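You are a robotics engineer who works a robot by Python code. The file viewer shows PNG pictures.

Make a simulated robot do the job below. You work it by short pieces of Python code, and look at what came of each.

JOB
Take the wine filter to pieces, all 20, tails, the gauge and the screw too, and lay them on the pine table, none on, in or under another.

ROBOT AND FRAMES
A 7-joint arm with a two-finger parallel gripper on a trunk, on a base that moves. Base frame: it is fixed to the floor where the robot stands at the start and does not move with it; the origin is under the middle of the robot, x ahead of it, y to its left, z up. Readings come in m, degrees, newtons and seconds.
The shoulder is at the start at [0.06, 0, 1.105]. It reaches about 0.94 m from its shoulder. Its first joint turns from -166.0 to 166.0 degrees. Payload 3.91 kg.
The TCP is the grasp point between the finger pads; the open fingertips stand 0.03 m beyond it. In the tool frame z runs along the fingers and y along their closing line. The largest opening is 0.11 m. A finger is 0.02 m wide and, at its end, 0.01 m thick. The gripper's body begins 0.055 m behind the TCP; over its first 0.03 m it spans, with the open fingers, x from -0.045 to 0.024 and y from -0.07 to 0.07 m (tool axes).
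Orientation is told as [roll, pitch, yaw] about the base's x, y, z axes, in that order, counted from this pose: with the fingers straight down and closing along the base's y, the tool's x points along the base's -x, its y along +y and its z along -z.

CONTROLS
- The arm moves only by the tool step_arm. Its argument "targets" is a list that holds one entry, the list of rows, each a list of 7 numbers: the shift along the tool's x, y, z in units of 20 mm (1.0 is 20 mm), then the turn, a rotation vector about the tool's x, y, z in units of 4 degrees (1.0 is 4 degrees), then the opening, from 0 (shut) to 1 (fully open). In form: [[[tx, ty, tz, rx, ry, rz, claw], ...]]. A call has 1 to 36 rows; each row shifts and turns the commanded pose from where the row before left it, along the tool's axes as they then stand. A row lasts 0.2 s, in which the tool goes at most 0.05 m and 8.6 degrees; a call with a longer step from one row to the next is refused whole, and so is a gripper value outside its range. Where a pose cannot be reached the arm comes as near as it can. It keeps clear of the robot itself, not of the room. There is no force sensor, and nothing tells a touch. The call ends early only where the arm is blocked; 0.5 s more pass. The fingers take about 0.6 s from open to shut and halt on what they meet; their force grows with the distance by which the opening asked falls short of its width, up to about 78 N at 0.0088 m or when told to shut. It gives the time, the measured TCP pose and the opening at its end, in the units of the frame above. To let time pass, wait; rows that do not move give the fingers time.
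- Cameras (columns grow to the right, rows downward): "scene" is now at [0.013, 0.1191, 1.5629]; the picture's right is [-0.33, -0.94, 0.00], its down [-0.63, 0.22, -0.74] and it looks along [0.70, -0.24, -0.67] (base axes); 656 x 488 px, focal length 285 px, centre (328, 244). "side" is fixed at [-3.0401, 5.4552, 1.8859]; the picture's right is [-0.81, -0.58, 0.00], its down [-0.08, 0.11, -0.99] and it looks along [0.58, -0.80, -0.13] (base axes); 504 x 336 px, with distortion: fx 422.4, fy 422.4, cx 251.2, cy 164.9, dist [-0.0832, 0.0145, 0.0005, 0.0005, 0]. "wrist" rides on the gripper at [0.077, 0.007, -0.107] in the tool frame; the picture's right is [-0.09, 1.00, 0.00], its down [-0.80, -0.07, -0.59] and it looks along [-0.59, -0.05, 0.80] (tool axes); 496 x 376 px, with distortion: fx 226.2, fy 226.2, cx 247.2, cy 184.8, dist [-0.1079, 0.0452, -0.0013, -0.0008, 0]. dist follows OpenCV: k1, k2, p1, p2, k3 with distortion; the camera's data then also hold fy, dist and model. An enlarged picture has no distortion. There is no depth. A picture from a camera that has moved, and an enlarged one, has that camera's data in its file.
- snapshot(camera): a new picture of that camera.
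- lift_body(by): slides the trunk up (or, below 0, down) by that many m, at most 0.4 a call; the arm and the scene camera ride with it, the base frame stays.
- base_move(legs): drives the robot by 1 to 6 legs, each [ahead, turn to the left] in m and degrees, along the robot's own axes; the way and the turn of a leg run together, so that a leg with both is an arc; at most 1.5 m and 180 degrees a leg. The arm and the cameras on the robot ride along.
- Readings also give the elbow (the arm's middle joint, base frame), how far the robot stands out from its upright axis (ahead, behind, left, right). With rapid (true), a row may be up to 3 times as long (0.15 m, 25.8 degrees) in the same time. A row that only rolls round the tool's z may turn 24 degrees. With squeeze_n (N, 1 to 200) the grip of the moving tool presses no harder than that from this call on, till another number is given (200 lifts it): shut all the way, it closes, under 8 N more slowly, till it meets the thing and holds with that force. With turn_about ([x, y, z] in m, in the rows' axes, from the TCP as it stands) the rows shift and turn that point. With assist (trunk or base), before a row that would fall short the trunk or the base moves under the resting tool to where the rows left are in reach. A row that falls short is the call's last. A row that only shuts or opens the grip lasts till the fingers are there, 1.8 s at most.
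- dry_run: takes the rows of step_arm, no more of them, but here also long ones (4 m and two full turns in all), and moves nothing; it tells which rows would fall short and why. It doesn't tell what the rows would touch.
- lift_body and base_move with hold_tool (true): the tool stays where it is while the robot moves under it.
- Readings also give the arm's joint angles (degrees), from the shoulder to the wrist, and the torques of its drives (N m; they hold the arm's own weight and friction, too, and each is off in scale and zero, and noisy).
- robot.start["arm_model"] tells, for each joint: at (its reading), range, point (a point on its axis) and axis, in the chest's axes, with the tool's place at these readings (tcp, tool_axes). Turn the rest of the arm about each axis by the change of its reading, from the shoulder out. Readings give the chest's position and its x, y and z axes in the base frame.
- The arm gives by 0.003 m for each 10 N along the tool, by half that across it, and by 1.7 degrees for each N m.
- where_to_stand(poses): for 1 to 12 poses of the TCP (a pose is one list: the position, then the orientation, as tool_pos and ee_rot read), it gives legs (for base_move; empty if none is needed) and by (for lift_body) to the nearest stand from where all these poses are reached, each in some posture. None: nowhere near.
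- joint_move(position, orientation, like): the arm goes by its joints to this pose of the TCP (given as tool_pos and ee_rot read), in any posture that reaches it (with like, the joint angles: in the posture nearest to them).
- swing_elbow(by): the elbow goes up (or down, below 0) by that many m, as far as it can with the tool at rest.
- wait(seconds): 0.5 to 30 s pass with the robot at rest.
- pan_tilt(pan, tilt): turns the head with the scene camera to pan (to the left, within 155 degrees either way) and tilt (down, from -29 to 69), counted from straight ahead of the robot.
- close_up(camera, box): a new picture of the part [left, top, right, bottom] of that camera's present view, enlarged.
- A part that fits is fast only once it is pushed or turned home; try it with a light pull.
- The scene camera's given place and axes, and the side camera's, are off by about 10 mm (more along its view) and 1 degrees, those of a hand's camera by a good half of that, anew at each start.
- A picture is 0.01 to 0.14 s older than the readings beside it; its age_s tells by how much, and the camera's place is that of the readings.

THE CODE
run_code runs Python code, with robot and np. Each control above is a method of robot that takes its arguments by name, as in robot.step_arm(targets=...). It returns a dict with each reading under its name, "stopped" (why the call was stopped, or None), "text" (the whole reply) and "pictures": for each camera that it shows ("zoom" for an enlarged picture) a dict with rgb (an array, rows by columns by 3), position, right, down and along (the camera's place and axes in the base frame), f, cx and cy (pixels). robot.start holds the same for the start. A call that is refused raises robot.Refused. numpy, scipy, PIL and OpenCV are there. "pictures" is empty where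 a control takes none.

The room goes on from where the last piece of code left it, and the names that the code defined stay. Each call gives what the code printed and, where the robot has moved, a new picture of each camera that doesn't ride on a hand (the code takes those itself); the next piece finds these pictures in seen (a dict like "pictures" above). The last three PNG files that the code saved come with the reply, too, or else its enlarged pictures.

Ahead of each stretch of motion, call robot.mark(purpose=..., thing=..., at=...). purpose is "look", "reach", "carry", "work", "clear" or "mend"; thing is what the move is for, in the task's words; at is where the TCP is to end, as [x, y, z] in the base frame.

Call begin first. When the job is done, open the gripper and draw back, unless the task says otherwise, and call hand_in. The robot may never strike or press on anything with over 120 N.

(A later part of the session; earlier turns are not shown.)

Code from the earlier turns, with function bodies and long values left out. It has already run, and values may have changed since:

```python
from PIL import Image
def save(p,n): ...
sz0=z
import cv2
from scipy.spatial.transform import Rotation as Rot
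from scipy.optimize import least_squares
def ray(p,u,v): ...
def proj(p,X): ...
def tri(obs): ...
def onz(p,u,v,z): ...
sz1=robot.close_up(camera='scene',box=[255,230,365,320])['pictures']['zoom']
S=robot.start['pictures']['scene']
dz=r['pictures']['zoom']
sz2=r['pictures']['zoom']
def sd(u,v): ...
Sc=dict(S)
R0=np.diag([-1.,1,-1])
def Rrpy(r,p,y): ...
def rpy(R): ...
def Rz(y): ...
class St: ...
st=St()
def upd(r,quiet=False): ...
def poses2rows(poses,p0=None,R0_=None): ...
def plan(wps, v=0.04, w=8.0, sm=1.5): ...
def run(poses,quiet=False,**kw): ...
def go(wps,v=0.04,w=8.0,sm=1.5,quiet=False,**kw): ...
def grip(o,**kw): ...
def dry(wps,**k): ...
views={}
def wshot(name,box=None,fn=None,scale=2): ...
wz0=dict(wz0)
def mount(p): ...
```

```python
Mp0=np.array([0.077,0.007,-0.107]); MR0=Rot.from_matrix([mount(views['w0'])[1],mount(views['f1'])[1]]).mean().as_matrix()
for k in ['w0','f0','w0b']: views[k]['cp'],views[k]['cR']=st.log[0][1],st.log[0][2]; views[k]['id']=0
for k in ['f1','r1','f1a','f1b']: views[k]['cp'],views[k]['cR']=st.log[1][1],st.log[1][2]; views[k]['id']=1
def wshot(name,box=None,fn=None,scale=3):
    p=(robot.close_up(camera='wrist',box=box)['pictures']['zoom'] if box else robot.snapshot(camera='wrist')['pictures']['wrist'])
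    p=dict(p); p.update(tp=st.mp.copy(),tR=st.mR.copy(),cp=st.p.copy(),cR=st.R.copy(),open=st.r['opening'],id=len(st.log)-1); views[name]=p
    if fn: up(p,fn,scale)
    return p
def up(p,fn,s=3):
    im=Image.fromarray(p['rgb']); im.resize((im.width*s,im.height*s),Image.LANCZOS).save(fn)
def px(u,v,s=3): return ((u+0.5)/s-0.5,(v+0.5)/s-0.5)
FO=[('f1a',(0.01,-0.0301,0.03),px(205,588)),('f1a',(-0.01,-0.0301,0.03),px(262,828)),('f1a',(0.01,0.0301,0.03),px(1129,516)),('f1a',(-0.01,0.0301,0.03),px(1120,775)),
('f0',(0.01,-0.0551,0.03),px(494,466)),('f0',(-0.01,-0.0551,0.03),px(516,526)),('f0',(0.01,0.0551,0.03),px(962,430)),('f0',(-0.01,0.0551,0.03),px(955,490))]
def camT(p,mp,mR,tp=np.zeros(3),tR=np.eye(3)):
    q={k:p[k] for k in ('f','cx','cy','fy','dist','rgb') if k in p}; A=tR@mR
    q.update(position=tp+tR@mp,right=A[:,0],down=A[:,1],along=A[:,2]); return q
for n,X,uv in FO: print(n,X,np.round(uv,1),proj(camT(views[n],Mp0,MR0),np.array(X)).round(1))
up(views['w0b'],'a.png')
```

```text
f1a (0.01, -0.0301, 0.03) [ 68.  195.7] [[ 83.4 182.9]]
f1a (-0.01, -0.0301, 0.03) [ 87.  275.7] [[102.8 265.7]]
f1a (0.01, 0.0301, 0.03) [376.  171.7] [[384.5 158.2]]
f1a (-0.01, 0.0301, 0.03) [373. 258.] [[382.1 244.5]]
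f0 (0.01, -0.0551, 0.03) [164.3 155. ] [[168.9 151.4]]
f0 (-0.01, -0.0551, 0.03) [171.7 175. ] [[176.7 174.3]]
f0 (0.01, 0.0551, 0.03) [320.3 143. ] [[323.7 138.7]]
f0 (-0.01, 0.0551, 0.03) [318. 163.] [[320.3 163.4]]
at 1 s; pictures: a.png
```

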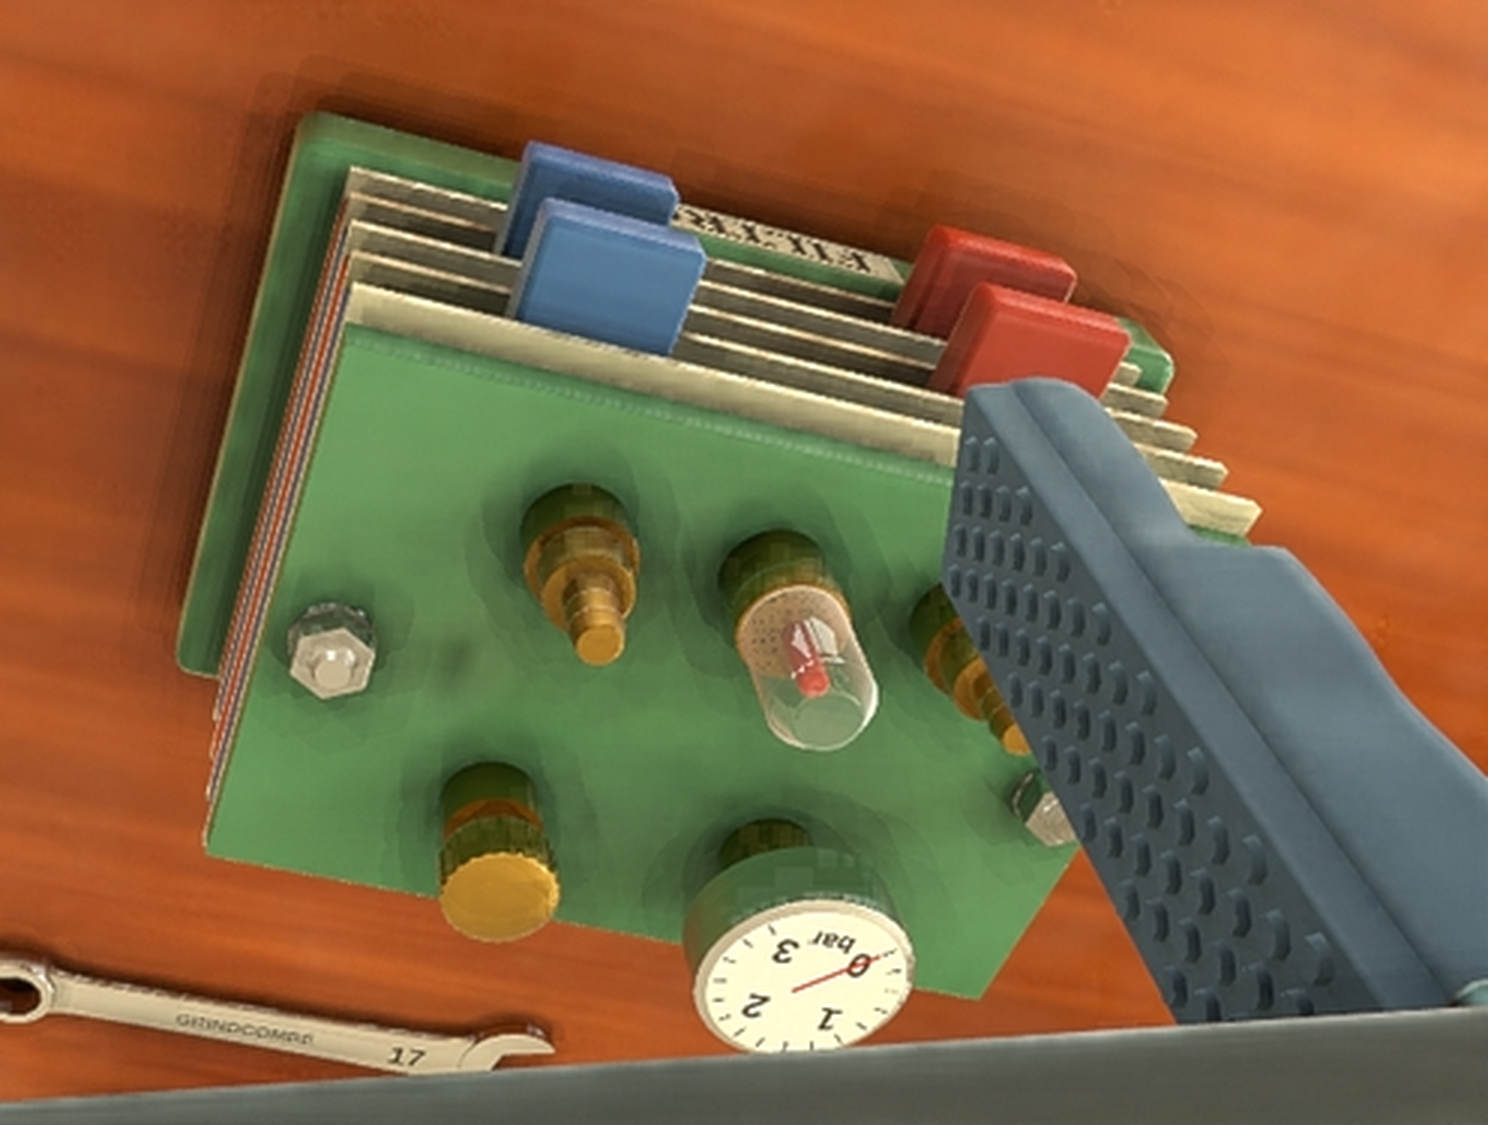

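```python
views['sz0']=dict(sz0,id=0); views['sz1']=dict(sz1,id=0); views['sz2']=dict(sz2,id=0); views['dz']=dict(dz,id=0)
par0=dict(x=0.625,y=0.0,yaw=-18,Ha=0.075,Hb=0.1,zh=0.877,Sb=0.088,zs=0.893,Ta=-0.035,Tb=0.045,zt=0.922,Va=0.04,Vb=-0.04,zv=0.91,Ga=0.04,Gb=0.03,zg=0.92,zgl=0.93,Pa=0.085,Pb=0.1,z1=0.86,dzs=0.018,fw=0.01)
def F(m,a,b,z):
    c,s=np.cos(np.radians(m['yaw'])),np.sin(np.radians(m['yaw'])); return np.array([m['x']+c*a-s*b,m['y']+s*a+c*b,z])
def mpt(m,n):
    if n[0]=='h': return F(m,m['Ha']*(1 if n[1]=='F' else -1),m['Hb']*(1 if n[2]=='L' else -1),m['zh'])
    if n[0]=='s' and n[1].isdigit(): return F(m,-m['Pa'],m['Pb']*(1 if n[2]=='L' else -1),m['z1']-(int(n[1])-1)*m['dzs'])
    return {'studR':lambda:F(m,0,-m['Sb'],m['zs']),'studL':lambda:F(m,0,m['Sb'],m['zs']),'tailR':lambda:F(m,m['Ta'],-m['Tb'],m['zt']),'tailL':lambda:F(m,m['Ta'],m['Tb'],m['zt']),
     'glass':lambda:F(m,m['Ta'],0,m['zgl']),'vent':lambda:F(m,m['Va'],m['Vb'],m['zv']),'gauge':lambda:F(m,m['Ga'],m['Gb'],m['zg'])}[n]()
OB=[]
def add(v,s,**k):
    for n,uv in k.items(): OB.append((v,n,px(*uv,s)))
add('w0b',3,hNR=(343,338),hFR=(206,855),hFL=(980,998),studR=(327,666),tailR=(598,644),vent=(500,897),gauge=(804,976),glass=(827,719),s1R=(353,286),s1L=(1260,507),s2R=(352,254),s2L=(1226,469),s3R=(351,223),s3L=(1196,436),s4R=(351,195),s4L=(1167,402),s5R=(351,169),s5L=(1139,371))
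add('f1',3,hNR=(468,332),hNL=(1412,266),hFR=(565,812),hFL=(1264,772),s1R=(471,287),s1L=(1394,220),s2R=(486,269),s2L=(1355,206),s3R=(497,254),s3L=(1318,195),s5R=(519,230),s5L=(1258,175))
add('f1a',3,studR=(379,642),tailR=(739,403),vent=(808,971),glass=(1245,417),hFR=(358,1037))
add('f1b',3,studL=(1035,704),tailL=(820,510),hNL=(1289,37),hFL=(974,1097),glass=(364,585))
add('sz0',2,hNR=(1144,497),hNL=(106,495),hFL=(209,13),hFR=(1138,11),studL=(221,199),studR=(1071,198),tailL=(390,241),tailR=(849,241),glass=(614,207),s1R=(1145,568),s1L=(108,565),s2L=(122,619),s3L=(136,672),s4L=(149,723),s5L=(162,773),s5R=(1142,777))
add('sz1',1,gauge=(261,125))
add('dz',3,tailR=(717,620),tailL=(615,632),glass=(667,610),gauge=(569,614),vent=(643,622),hNR=(809,679),hFL=(457,684),hNL=(579,699))
SF=[('sz2',(0.01,-0.0551,0.03),px(946,660,2)),('sz2',(-0.01,-0.0551,0.03),px(905,598,2)),('sz2',(0.01,0.0551,0.03),px(371,806,2)),('dz',(0,0.06,0.03),px(844,424)),('dz',(0,-0.06,0.03),px(936,408))]
def basepose(i):
    t,cp,cR,r=st.log[i]; return (cp+np.array(r['tool_pos']))/2,cR
def solve(show=True):
    ids=sorted({views[v]['id'] for v,_,_ in OB if 'tp' in views[v]}); keys=list(par0)
    def unpack(x):
        m=dict(zip(keys,x[:len(keys)])); y=x[len(keys):]
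        c=dict(mp=Mp0+y[0:3],mR=Rot.from_rotvec(y[3:6]).as_matrix()@MR0,sp=y[6:9],sR=Rot.from_rotvec(y[9:12]).as_matrix(),dR=Rot.from_rotvec(y[12:15]).as_matrix())
        c['pose']={i:(basepose(i)[0]+y[15+6*j:18+6*j],Rot.from_rotvec(y[18+6*j:21+6*j]).as_matrix()@basepose(i)[1]) for j,i in enumerate(ids)}
        return m,c,y
    def cam(v,c):
        p=views[v]
        if 'tp' in p: return camT(p,c['mp'],c['mR'],*c['pose'][p['id']])
        q=dict(p); A=c['dR'] if v[0]=='d' else c['sR']
        for k in('right','down','along'): q[k]=A@p[k]
        if v[0]!='d': q['position']=p['position']+c['sp']
        return q
    def res(x,lab=False):
        m,c,y=unpack(x); r=[];L=[]; cams={v:cam(v,c) for v in {o[0] for o in OB+SF}}
        for v,n,uv in OB: r.append((proj(cams[v],mpt(m,n))[0]-uv)/0.7);L.append((v,n))
        for v,X,uv in FO: r.append((proj(camT(views[v],c['mp'],c['mR']),np.array(X)*[m['fw']/0.01,1,1])[0]-uv)/(views[v]['f']/500));L.append((v,X))
        for v,X,uv in SF: tp,tR=c['pose'][0]; r.append((proj(cams[v],tp+tR@(np.array(X)*[m['fw']/0.01,1,1]))[0]-uv)/1.5);L.append((v,X))
        if lab: return list(zip(L,r))
        pr=[y[0:3]/0.005,y[3:6]/0.01,y[6:9]/0.012,y[9:15]/0.017,[(m['fw']-0.01)/0.001]]+[np.r_[y[15+6*j:18+6*j]/0.0008,y[18+6*j:21+6*j]/0.002] for j in range(len(ids))]
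        return np.concatenate(r+pr)
    s=least_squares(res,np.r_[list(par0.values()),np.zeros(15+6*len(ids))],loss='soft_l1',x_scale='jac')
    m,c,y=unpack(s.x); sd_=np.sqrt(np.diag(np.linalg.inv(s.jac.T@s.jac)))
    if show:
        print({k:round(float(v),4) for k,v in m.items()}); print('sd',sd_[:6],'mount',y[:3]*1000,np.degrees(y[3:6]),sd_[len(keys):len(keys)+3]*1000,'scene',y[6:9]*1000,np.degrees(y[9:12]),'\nposes',(y[15:].reshape(-1,6)*1000).round(1))
        print([(l,e.round(1)) for l,e in res(s.x,True) if np.abs(e).max()>1.8], s.cost)
    return m,c
M,C=solve()
```

```text
{'x': 0.6231, 'y': 0.0089, 'yaw': -19.0424, 'Ha': 0.0689, 'Hb': 0.1042, 'zh': 0.8799, 'Sb': 0.0895, 'zs': 0.8931, 'Ta': -0.0391, 'Tb': 0.0457, 'zt': 0.9233, 'Va': 0.0364, 'Vb': -0.0417, 'zv': 0.9137, 'Ga': 0.0351, 'Gb': 0.0291, 'zg': 0.925, 'zgl': 0.9335, 'Pa': 0.0764, 'Pb': 0.1043, 'z1': 0.8674, 'dzs': 0.0179, 'fw': 0.0089}
sd [0.0011 0.0012 0.2283 0.0003 0.0004 0.0014] mount [-0.2432  0.552   2.8844] [-0.5634  0.1475 -0.4686] [0.5026 0.5472 0.5026] scene [ 5.8489 -0.3023 -8.2327] [ 1.2731 -0.0172  1.2183] 
poses [[ 0.2 -0.9 -0.3 -1.  -0.1  1.5]
 [-0.2  0.9  0.4  1.7 -0.2 -1.7]]
[(('w0b', 'hNR'), array([0.7, 3.2])), (('w0b', 'studR'), array([2.4, 2.5])), (('w0b', 'gauge'), array([-0.1,  2.4])), (('dz', 'vent'), array([ 2.8, -0.3])), (('dz', 'hNL'), array([-2.7,  2.9])), (('f1a', (-0.01, -0.0301, 0.03)), array([ 0.2, -3.4])), (('f1a', (-0.01, 0.0301, 0.03)), array([-0.7, -5.7])), (('f0', (-0.01, 0.0551, 0.03)), array([-0.2,  4.2]))] 46.92799989661524
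at 1 s; pictures: none, as the robot has not moved
```

```python
def wc(v):
    p=views[v]; ps=C['pose'].get(p['id']) or basepose(p['id']); return camT(p,C['mp'],C['mR'],*ps)
def toF(X):
    c,s=np.cos(np.radians(M['yaw'])),np.sin(np.radians(M['yaw'])); d=np.array(X)-[M['x'],M['y'],0]; return np.array([c*d[0]+s*d[1],-s*d[0]+c*d[1],d[2]])
def Fp(a,b,z): return F(M,a,b,z)
def circ(c,r,n=48): t=np.linspace(0,2*np.pi,n+1); return np.array(c)+np.c_[r*np.cos(t),r*np.sin(t),0*t]
def overlay(cam,polys,fn,s=3):
    im=np.array(Image.fromarray(cam['rgb']).resize((cam['rgb'].shape[1]*s,cam['rgb'].shape[0]*s),Image.LANCZOS))
    for P in polys:
        uv=((proj(cam,np.array(P))+0.5)*s-0.5); cv2.polylines(im,[np.round(uv*16).astype(np.int32)],False,(0,255,255),1,cv2.LINE_AA,4)
    Image.fromarray(im).save(fn)
def scam(p):
    q=dict(p)
    for k in('right','down','along'): q[k]=C['sR']@p[k]
    q['position']=p['position']+C['sp']; return q
zh=M['zh']; pl=[]
for b in(M['Tb'],-M['Tb']):
    pl+=[circ(Fp(M['Ta'],b,zh),0.0125),circ(Fp(M['Ta'],b,zh+0.014),0.0125),circ(Fp(M['Ta'],b,zh+0.024),0.01),circ(Fp(M['Ta'],b,M['zt']),0.0048)]
pl+=[circ(Fp(M['Ta'],0,zh+0.014),0.0125),circ(Fp(M['Ta'],0,zh+0.022),0.0125),circ(Fp(M['Ta'],0,zh+0.046),0.0115)]
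pl+=[circ(Fp(M['Va'],M['Vb'],z),r) for z,r in[(zh,0.012),(zh+0.014,0.012),(zh+0.021,0.013),(M['zv'],0.013)]]
pl+=[circ(Fp(M['Ga'],M['Gb'],z),r) for z,r in[(zh,0.012),(M['zg']-0.018,0.025),(M['zg'],0.025)]]
for b in(M['Sb'],-M['Sb']): pl+=[circ(Fp(0,b,z),r) for z,r in[(zh+0.002,0.01),(zh+0.01,0.0098)]]
overlay(wc('f1a'),pl,'a.png'); overlay(scam(sz1),pl,'b.png',2)
r=robot.close_up(camera='side',box=[255,164,275,178]); up(r['pictures']['zoom'],'c.png',2)
```

```text
at 1 s; pictures: a.png, b.png, c.png
```

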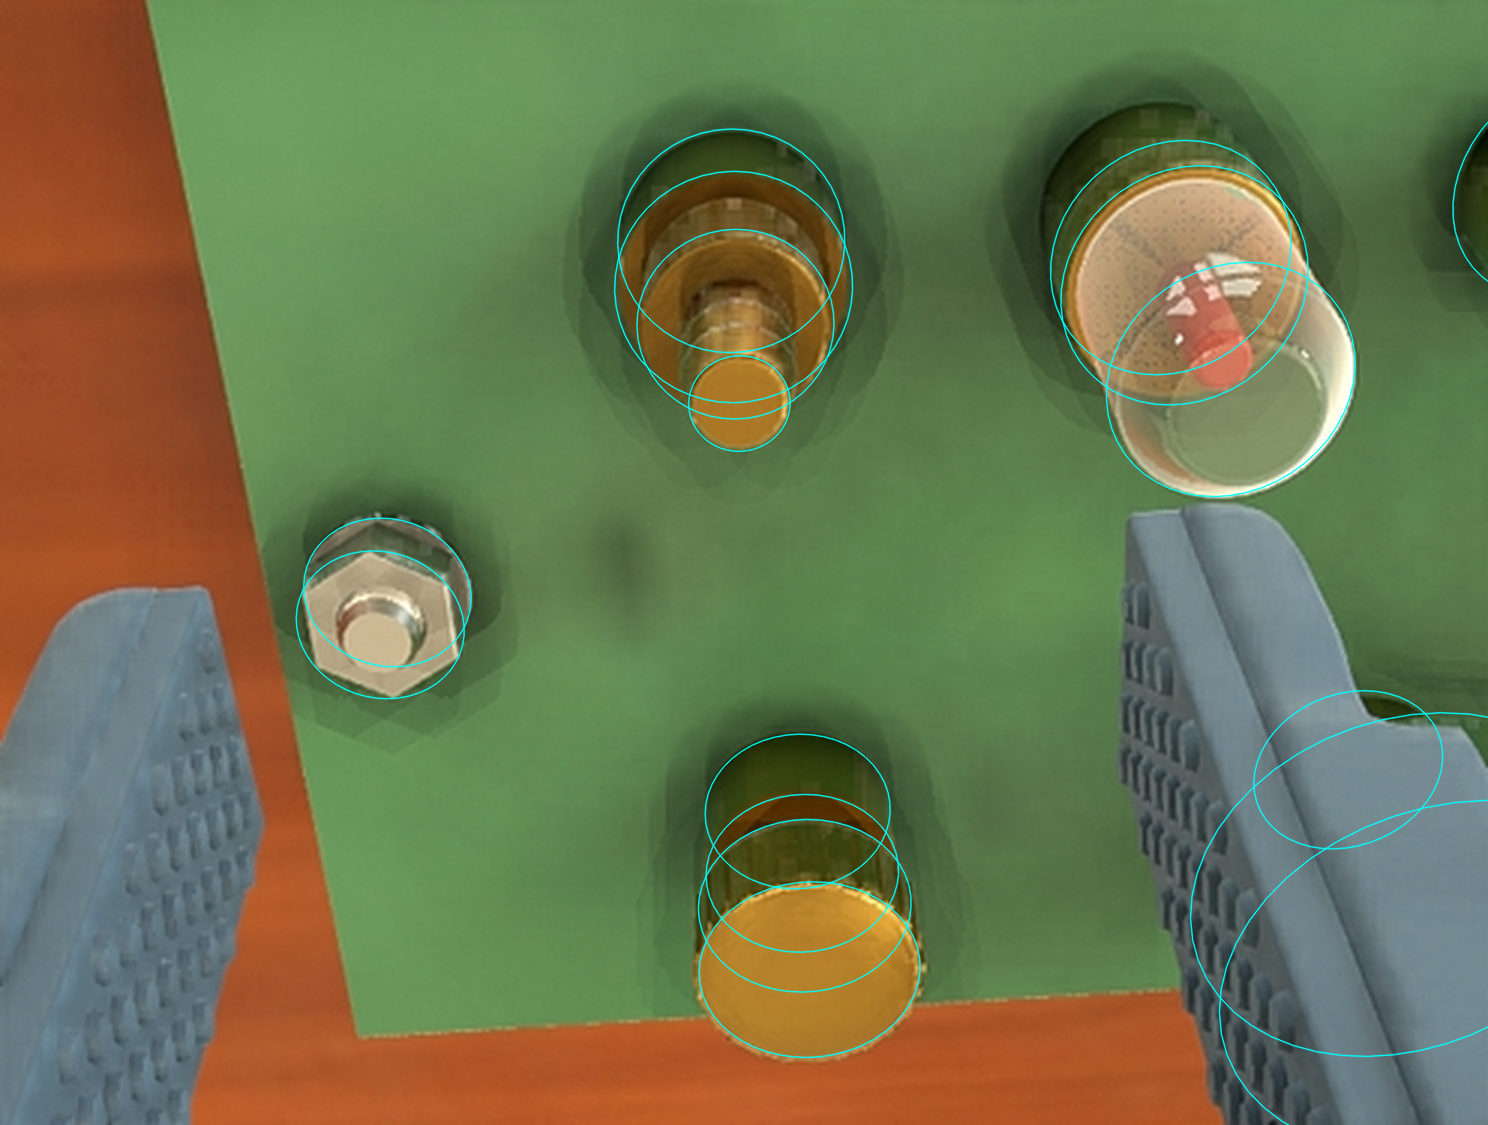

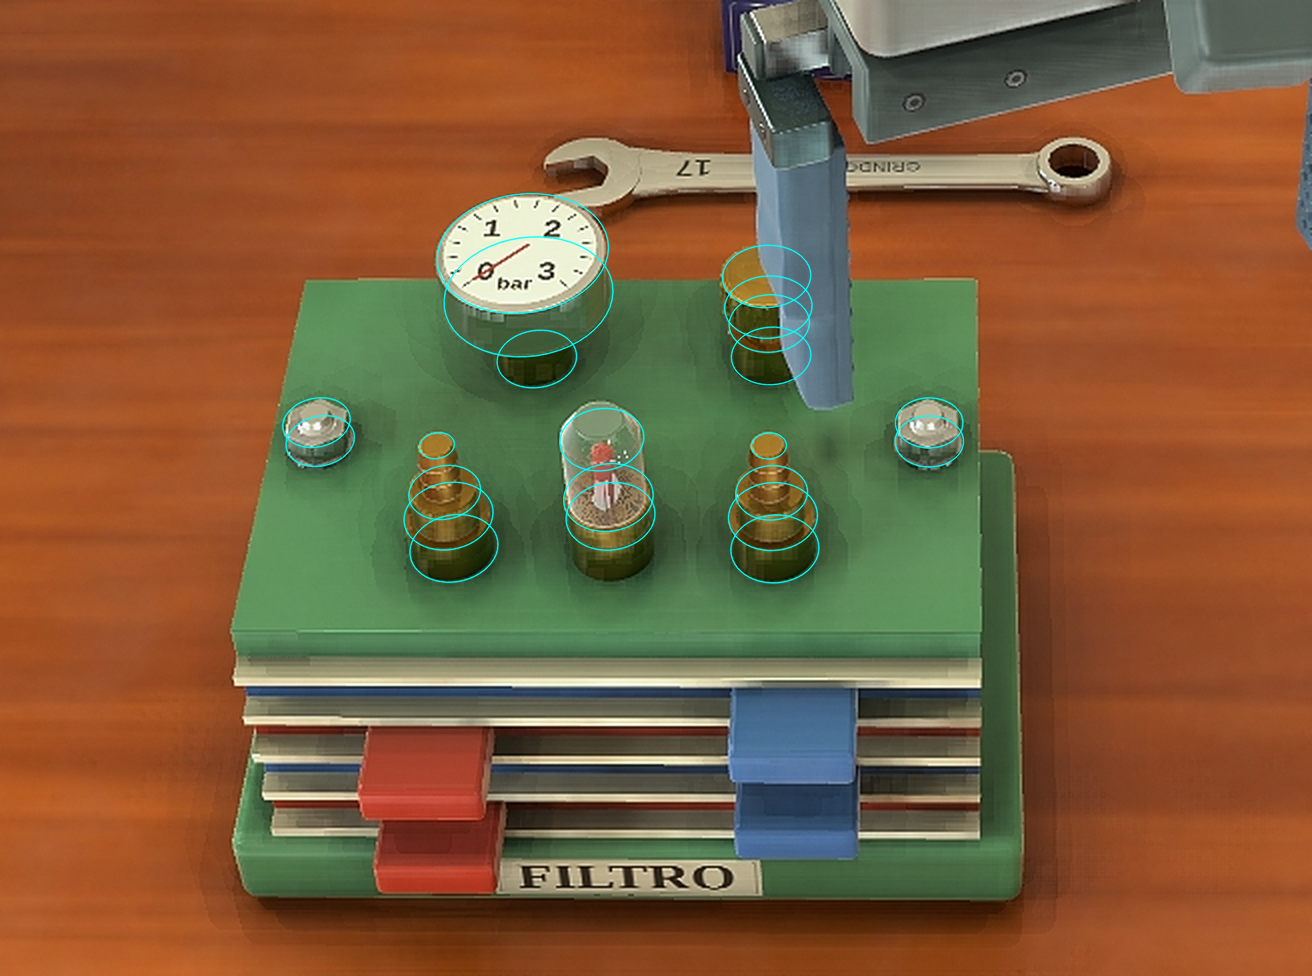

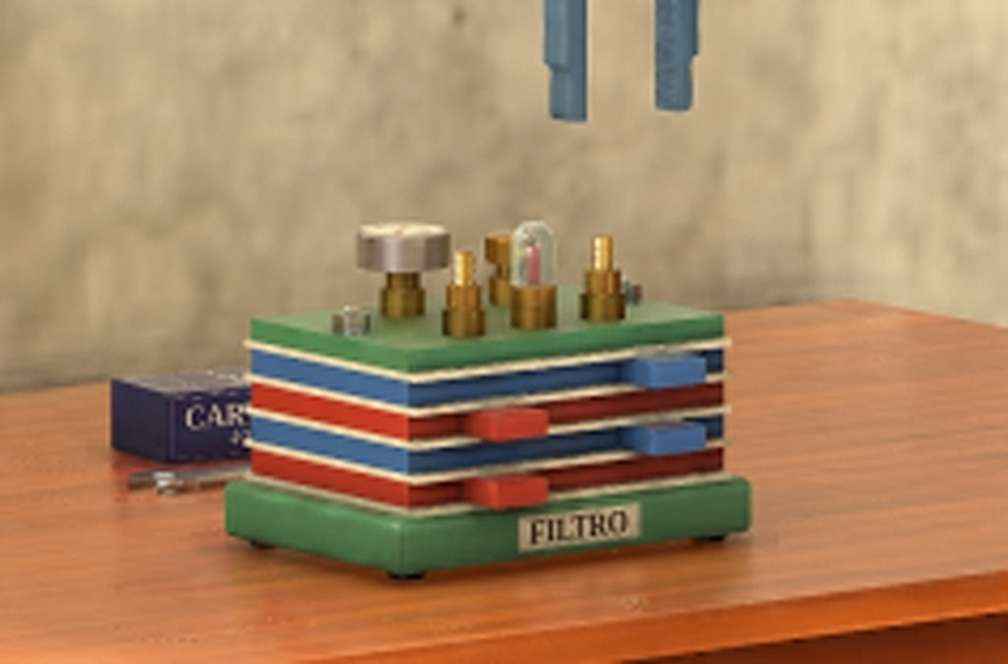

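```python
Y=M['yaw']
go([(Fp(M['Ta'],-M['Tb'],0.975),Rz(Y),0.031),(Fp(M['Ta'],-M['Tb'],0.96),None,None,0.02)])
wshot('g1',[190,95,320,195]); overlay(wc('g1'),pl,'a.png')
wshot('g1f',[90,20,450,290],'b.png')
print(views['g1']['position']-views['g1']['cR']@Mp0-st.p)
```

```text
t 2.5 pos [0.5727, -0.0198, 0.96] rot [0.1, 0.2, -19.0] open 0.0312 err mm [1.5 1.8 0. ] deg [0.2 0.2 0. ] 
   q [-0.7, 34.8, -4.0, 102.5, 3.5, 42.9, 13.9] tau [1.47, -19.68, 1.47, -7.7, 0.22, -0.01, 0.0] 
[-0.0001  0.002  -0.0004]
at 3 s; pictures: scene, side, a.png, b.png
```

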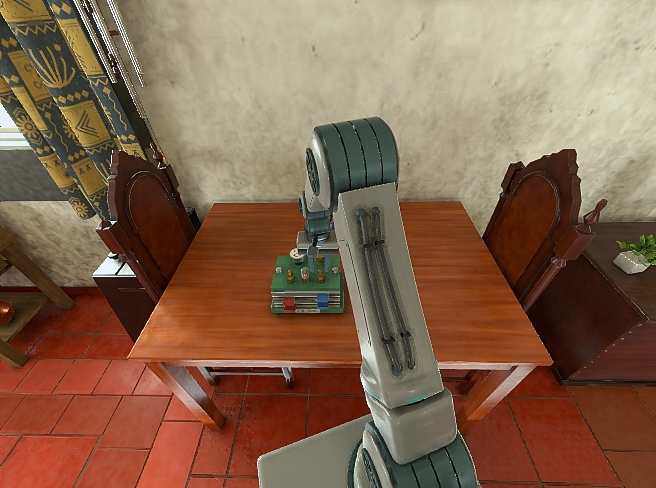

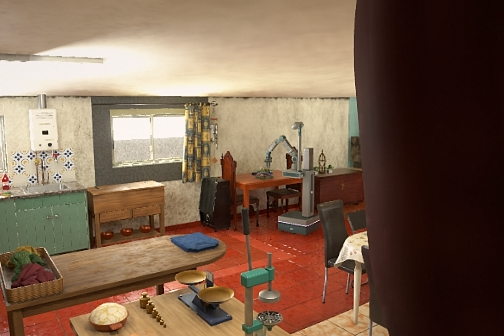

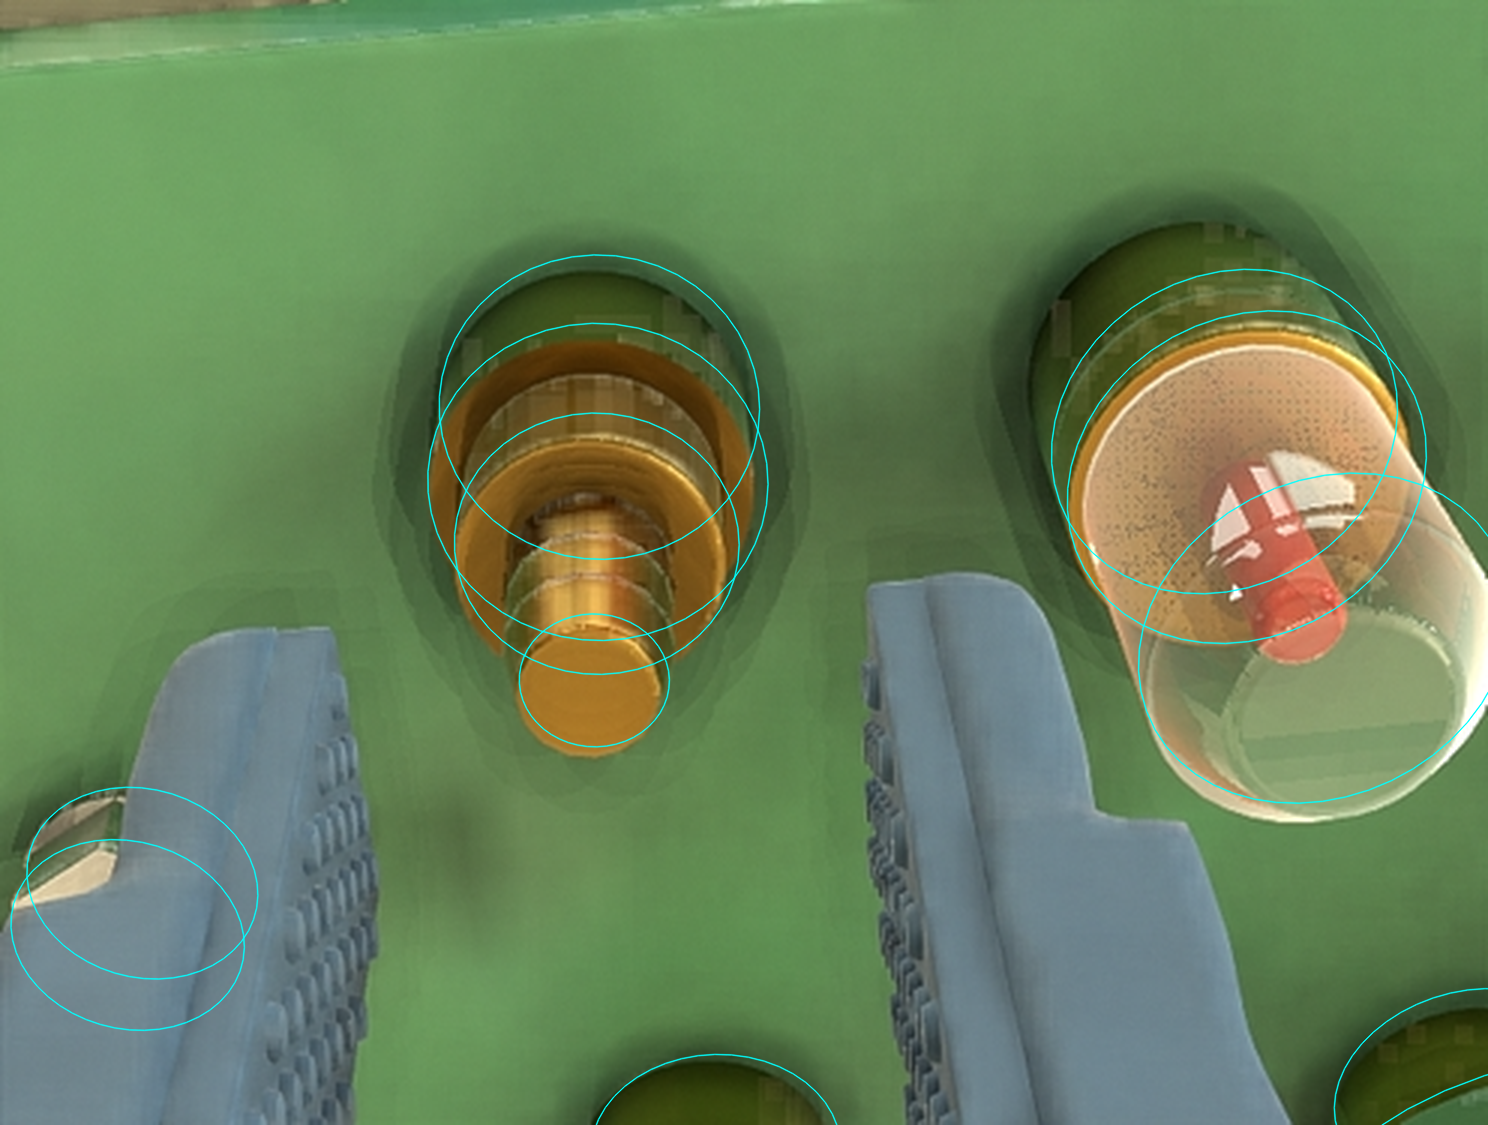

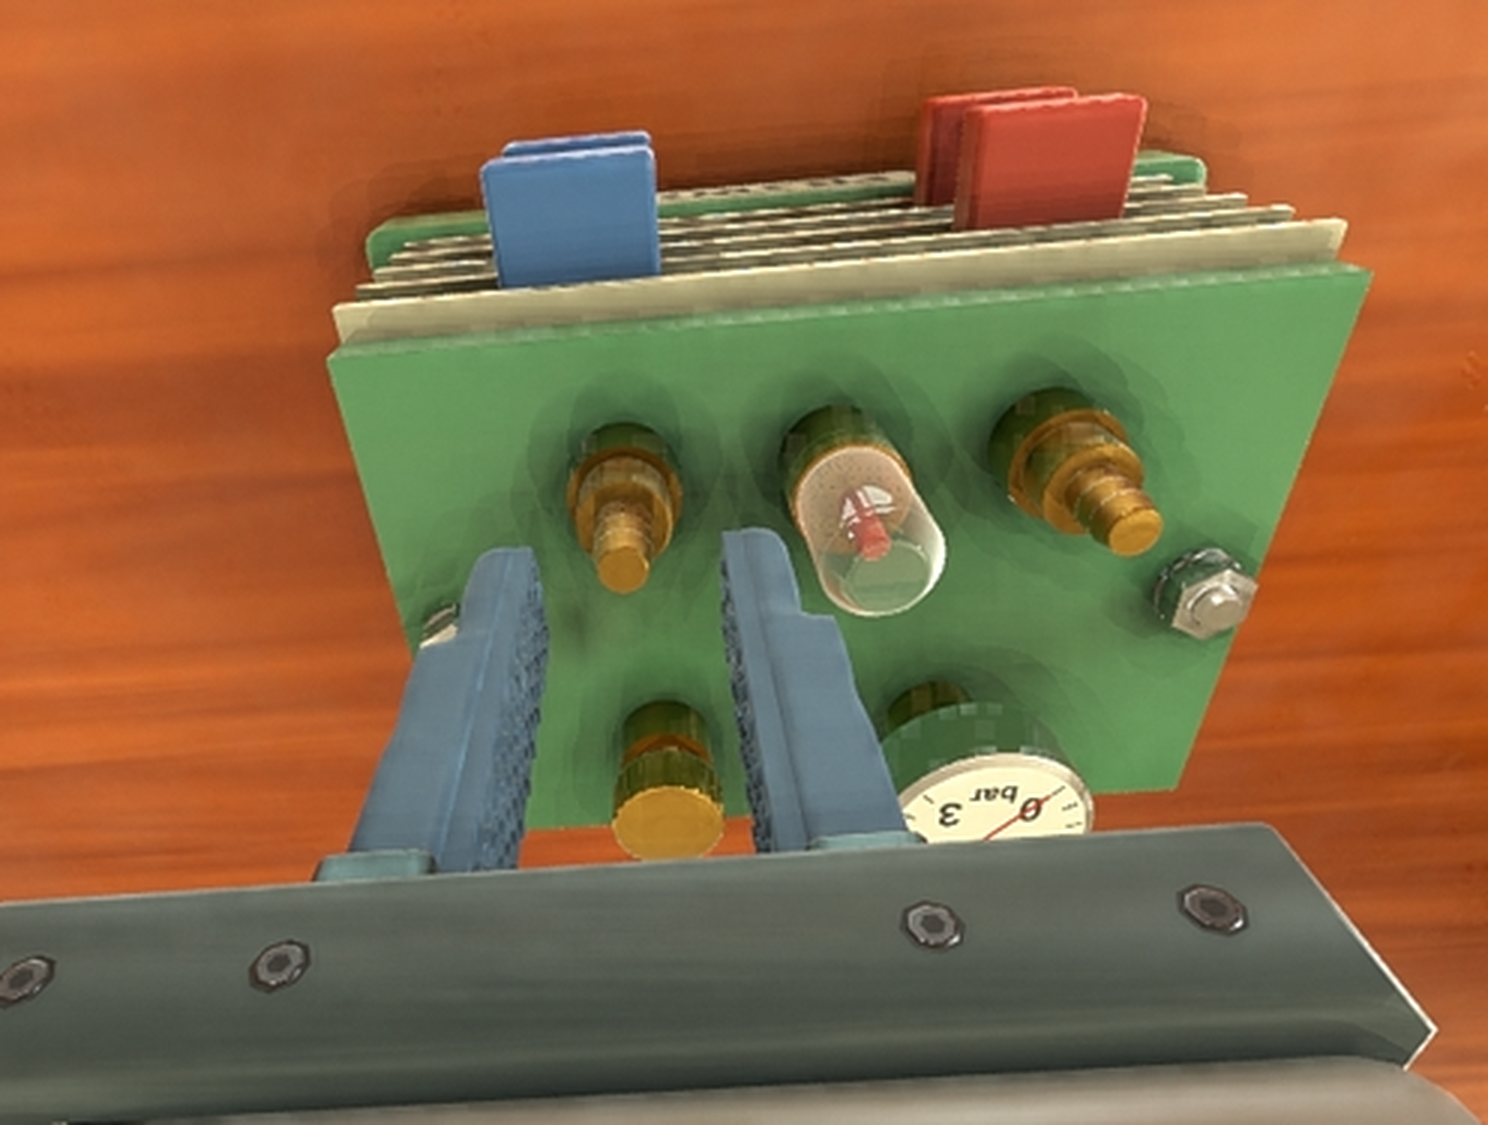

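```python
def basepose(i): return st.log[i][1],st.log[i][2]
add('g1',3,tailR=(589,691),glass=(1343,706))
add('g1f',3,hNR=(327,360),hNL=(1373,271),hFL=(1175,790),s1R=(332,307),s1L=(1347,219),s2R=(357,287),s2L=(1294,207),s3R=(375,270),s3L=(1246,194),s5R=(405,245),s5L=(1171,176),tailL=(1135,531),studL=(1218,608),vent=(667,823))
FO+=[('g1',(0.01,-0.0156,0.03),px(329,627)),('g1',(0.01,0.0156,0.03),px(869,585))]
FO[:]=[f for f in FO if not(f[0]=='f1a' and f[1][0]<0 and f[1][1]>0) and not (f[0]=='f0' and f[1][0]<0 and f[1][1]>0)]
M,C=solve(); Y=M['yaw']; zh=M['zh']
pT=Fp(M['Ta'],-M['Tb'],zh+0.047); print(pT)
go([(pT,Rz(Y),0.029,0.02)])
grip(0,squeeze_n=40)
robot.mark(purpose='work',thing='right tail',at=list(pT+[0,0,0.004]))
go([(pT+[0,0,0.004],None,None,0.002)])
wshot('t',[190,95,320,195],'a.png')
```

```text
{'x': 0.6229, 'y': 0.0079, 'yaw': -19.0566, 'Ha': 0.069, 'Hb': 0.1042, 'zh': 0.8798, 'Sb': 0.0895, 'zs': 0.8929, 'Ta': -0.0392, 'Tb': 0.0457, 'zt': 0.9234, 'Va': 0.0362, 'Vb': -0.0418, 'zv': 0.9138, 'Ga': 0.0351, 'Gb': 0.0291, 'zg': 0.9249, 'zgl': 0.9332, 'Pa': 0.0764, 'Pb': 0.1043, 'z1': 0.8674, 'dzs': 0.0179, 'fw': 0.009}
sd [0.0009 0.0008 0.2228 0.0003 0.0004 0.0012] mount [-0.1185  0.4158  2.6078] [-0.6209  0.171  -0.5461] [0.5352 0.4875 0.5775] scene [ 5.6487 -1.3789 -8.0499] [ 1.2862 -0.0048  1.21  ] 
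poses [[ 0.2 -2.1 -0.5 -1.8 -0.1  0.2]
 [-0.3  0.7  0.5  0.8 -0.4 -3.3]
 [ 0.1  0.2  0.   1.2  0.1  1.7]]
[(('w0b', 'hNR'), array([0.7, 3.1])), (('w0b', 'studR'), array([2.4, 2.3])), (('w0b', 'gauge'), array([-0.1,  2.4])), (('dz', 'vent'), array([ 2.9, -0.3])), (('dz', 'hNL'), array([-2.7,  2.9])), (('g1', 'glass'), array([-0.3,  2.1])), (('g1f', 'studL'), array([2.5, 1.4])), (('f1a', (-0.01, -0.0301, 0.03)), array([ 0.1, -3.1])), (('g1', (0.01, 0.0156, 0.03)), array([-2.5,  0.5]))] 51.85882087578914
[ 0.5709 -0.0226  0.9268]
t 3.8 pos [0.5698, -0.0197, 0.926] rot [0.1, 0.2, -19.0] open 0.0292 err mm [-1.1  2.9 -0.8] deg [0.2 0.2 0.1] 
   q [-0.3, 37.9, -3.7, 103.7, 3.9, 38.6, 13.4] tau [0.98, -19.72, 1.12, -7.34, 0.11, 0.05, 0.06] 
t 4.9 pos [0.5701, -0.0205, 0.9258] rot [0.1, 0.1, -18.8] open 0.0176 err mm [-0.8  2.1 -1. ] deg [0.1 0.1 0.3] 
   q [-0.3, 37.9, -3.6, 103.7, 3.9, 38.5, 13.4] tau [3.16, -19.3, 0.3, -6.97, -0.1, 0.17, -0.05] 
t 5.8 pos [0.5702, -0.0206, 0.9258] rot [0.2, 0.3, -19.0] open 0.0175 err mm [-0.7  2.  -5. ] deg [0.3 0.2 0.1] 
   q [-0.2, 38.0, -3.6, 103.5, 3.9, 38.9, 13.2] tau [4.39, -23.95, -1.29, -10.74, -0.57, -0.41, -0.01]
at 6 s; pictures: scene, side, a.png
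```

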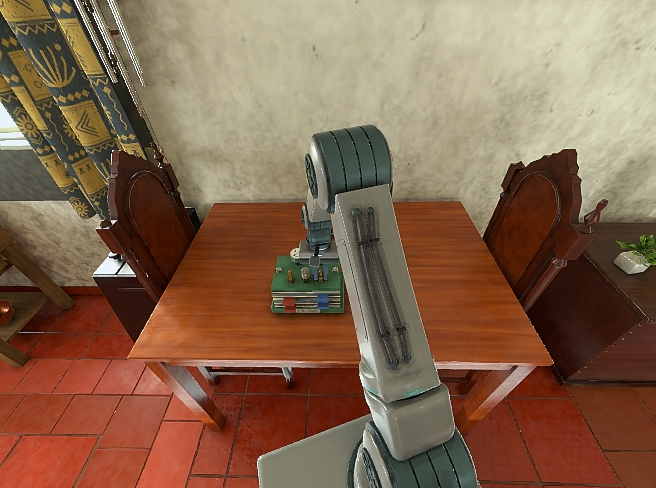

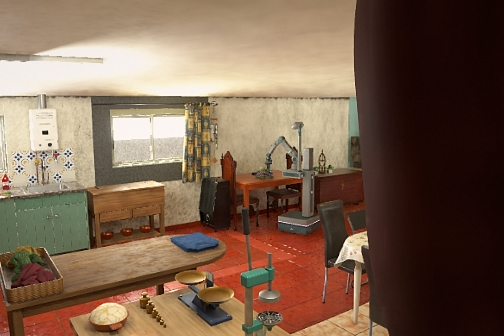

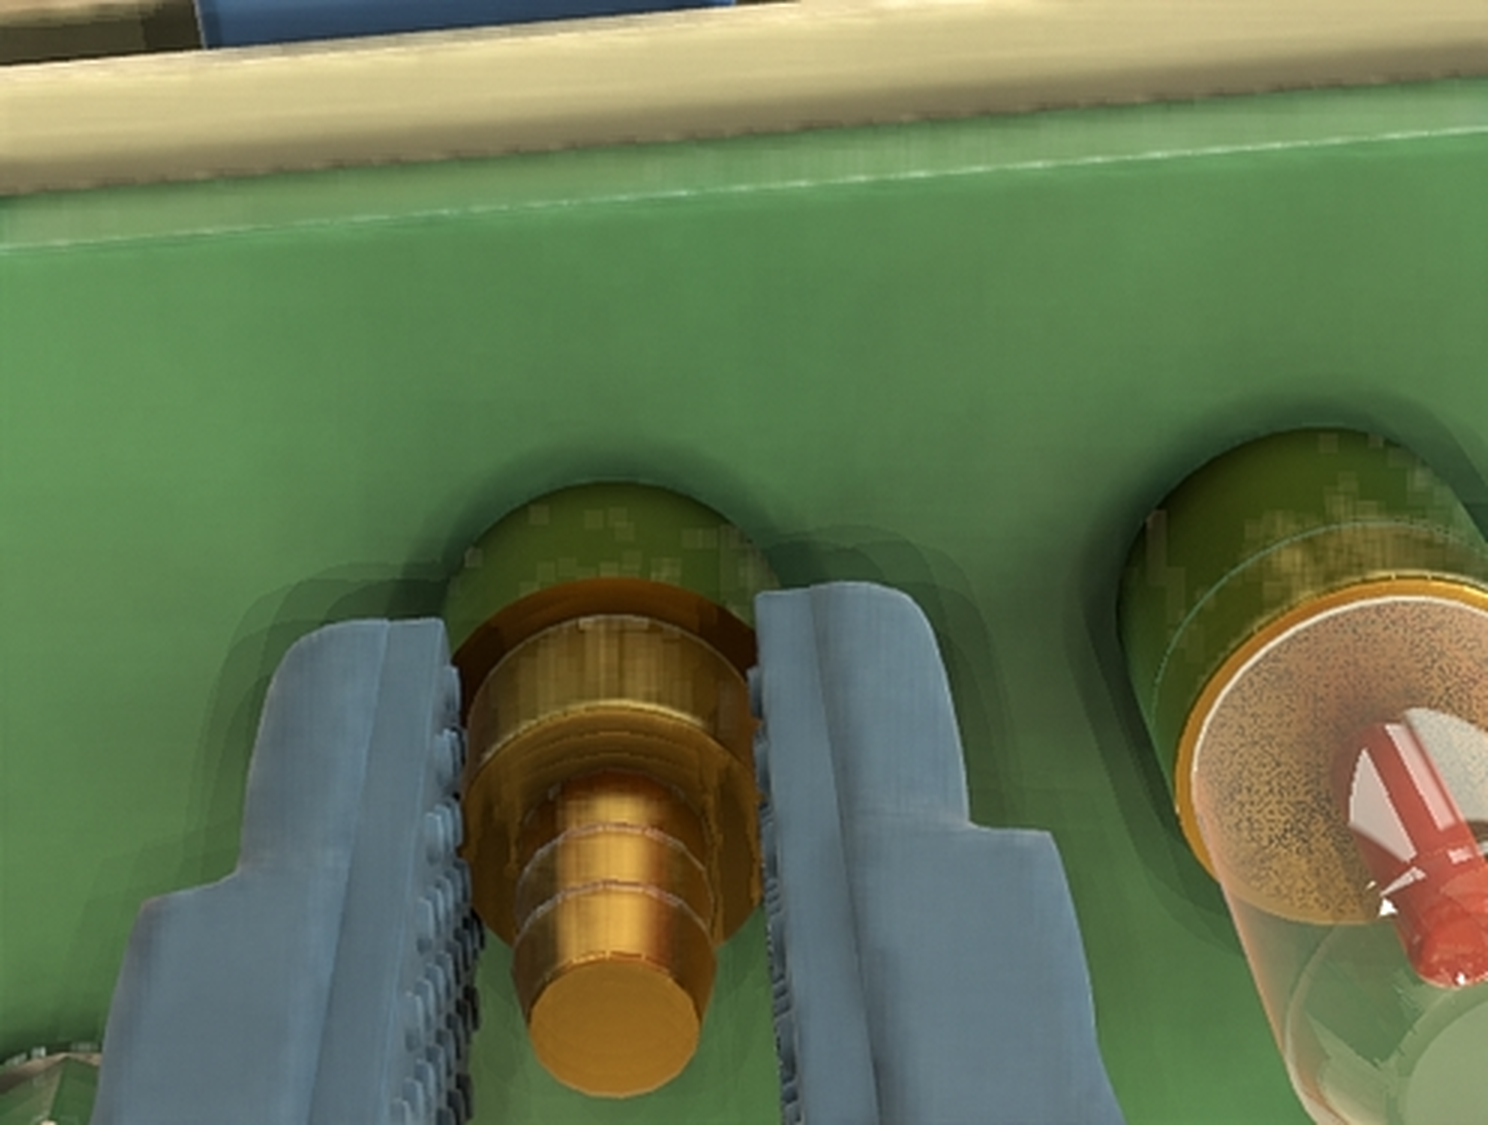

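```python
AM=robot.start['arm_model']
def fk(q,r=None):
    R=np.eye(3);t=np.zeros(3);ax=[];pt=[]
    for a,p,d in zip(AM['axis'],AM['point'],np.array(q)-AM['at']):
        a=R@np.array(a);p=R@np.array(p)+t;ax.append(a);pt.append(p); Q=Rot.from_rotvec(a*np.radians(d)).as_matrix(); R=Q@R; t=Q@(t-p)+p
    tcp=R@AM['tcp']+t; J=np.array([np.r_[np.cross(a,tcp-p),a] for a,p in zip(ax,pt)]).T
    return tcp,R@np.array(AM['tool_axes']).T,J,np.array(pt)
def wrench(r,r0):
    J=fk(r['joint angles'])[2]; d=np.array(r['joint torques'])-r0['joint torques']; W=np.array([1,1,1,1,3,3,6.])
    w=np.linalg.lstsq(J.T*W[:,None],d*W,rcond=None)[0]; A=np.array(r['chest axes']).T; return np.r_[A@w[:3],A@w[3:]].round(2)
rfree=st.log[3][3]; print(wrench(st.log[4][3],rfree),wrench(st.r,rfree))
def twist(deg,dz=0,rate=20,o=None,p=None):
    # anticlockwise seen from above is positive
    n=max(2,int(np.ceil(abs(deg)/rate))+1); w=np.ones(n); w[0]=w[-1]=0.5; s=np.cumsum(w)/w.sum(); p1=(st.p+[0,0,dz]) if p is None else np.array(p)
    return [(st.p+(p1-st.p)*k,Rot.from_euler('z',deg*k,degrees=True).as_matrix()@st.R,st.o if o is None else o) for k in s]
run(twist(60,rate=12,p=st.p+[0,0.0005,0])); print(wrench(st.r,rfree))
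wshot('t',[150,75,350,225],'a.png')
```

```text
[-0.4  -3.69 -0.62  0.68  0.05  0.12] [ 4.22 -6.22  7.76  0.34  0.49  0.08]
t 7.4 pos [0.5698, -0.0222, 0.93] rot [0.4, 0.1, 41.0] open 0.0175 err mm [-1.1 -0.1 -0.8] deg [0.2 0.3 0.1] 
   q [11.2, 38.2, 11.4, 103.2, -10.5, 39.9, -35.0] tau [3.66, -19.9, 0.3, -8.26, -0.79, -0.11, 0.0] 
[ 2.08 -3.79 -0.23 -0.3   0.14  0.09]
at 7 s; pictures: scene, side, a.png
```

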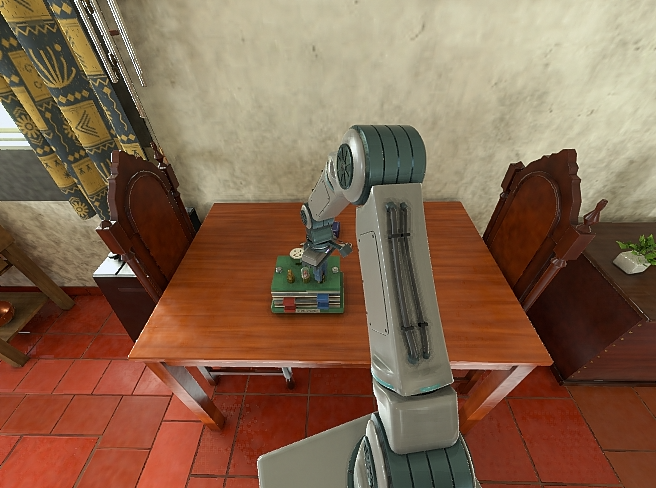

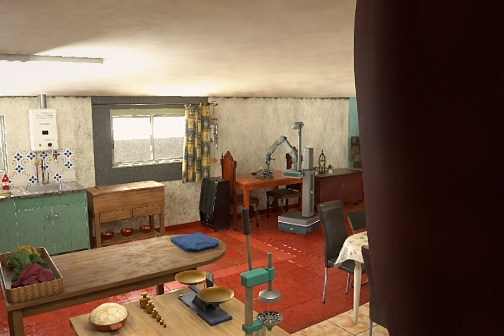

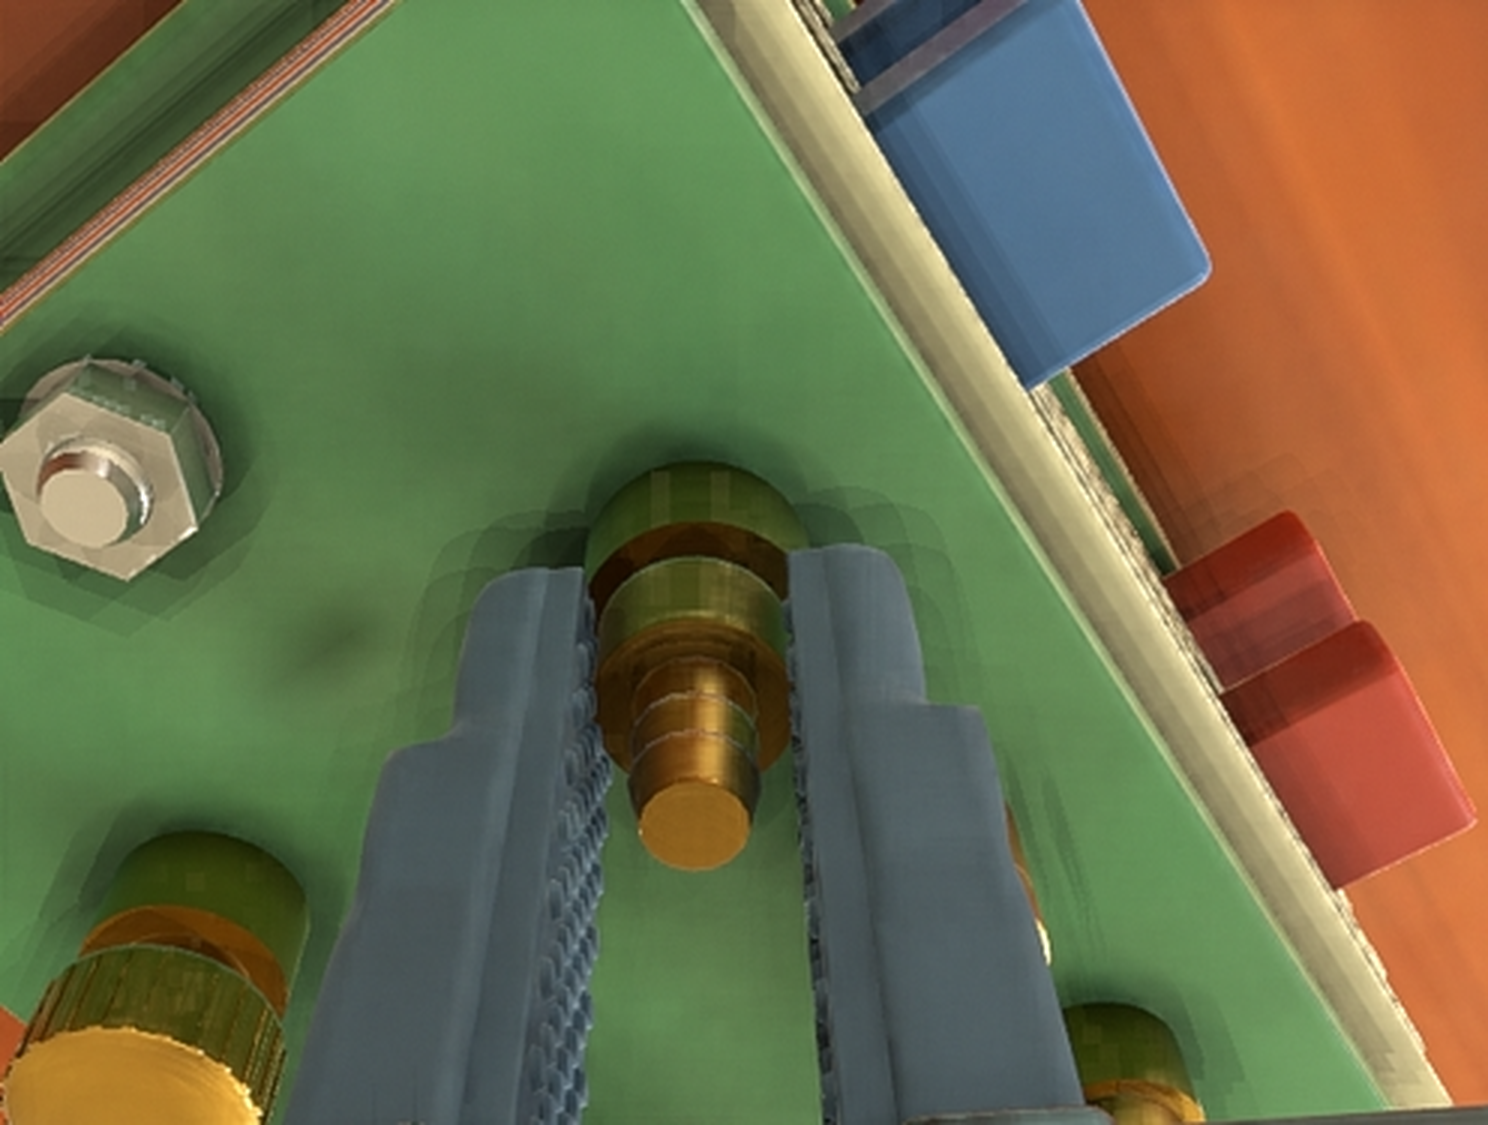

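```python
wshot('h1',[20,20,480,300])
go([(st.p+[0,0,0.006],None,None,0.004)],sm=1); print(wrench(st.r,rfree))
if st.mp[2]-st.p[2]>-0.003:
    go([(st.p+[0,0,0.03],None,None,0.012)]); print(wrench(st.r,rfree))
wshot('t',[150,75,350,225],'a.png')
def szoom(X,w=60,fn='b.png',s=2,cam='scene'):
    p=robot.snapshot(camera=cam)['pictures'][cam]; u,v=proj(scam(p) if cam=='scene' else p,X)[0]
    if cam=='side': u,v=u-0.2,v-1.45
    z=robot.close_up(camera=cam,box=[int(u-w/2),int(v-w*0.37),int(u+w/2),int(v+w*0.37)])['pictures']['zoom']; up(z,fn,s); return z
szoom(st.p-[0,0,0.04],60); szoom(st.p-[0,0,0.05],20,'c.png',2,'side');
```

```text
t 8.2 pos [0.5696, -0.0235, 0.9368] rot [0.1, -0.2, 41.0] open 0.0175 err mm [-1.3 -1.4 -0. ] deg [ 0.2 -0.1  0.1] 
   q [11.4, 37.2, 11.5, 103.5, -10.5, 40.1, -35.1] tau [1.24, -19.24, 2.1, -7.63, -0.09, 0.2, 0.05] 
[ 2.26  0.56 -0.46 -0.27  0.59  0.03]
t 9.6 pos [0.5718, -0.0223, 0.9664] rot [0.1, -0.1, 41.0] open 0.0175 err mm [ 0.9 -0.2 -0.4] deg [ 0.1 -0.   0.1] 
   q [11.8, 34.4, 12.2, 102.6, -9.8, 43.9, -35.7] tau [1.2, -19.56, 2.84, -7.97, 0.19, 0.02, 0.06] 
[2.62 1.03 0.28 0.07 0.52 0.02]
at 10 s; pictures: scene, side, a.png, b.png, c.png
```

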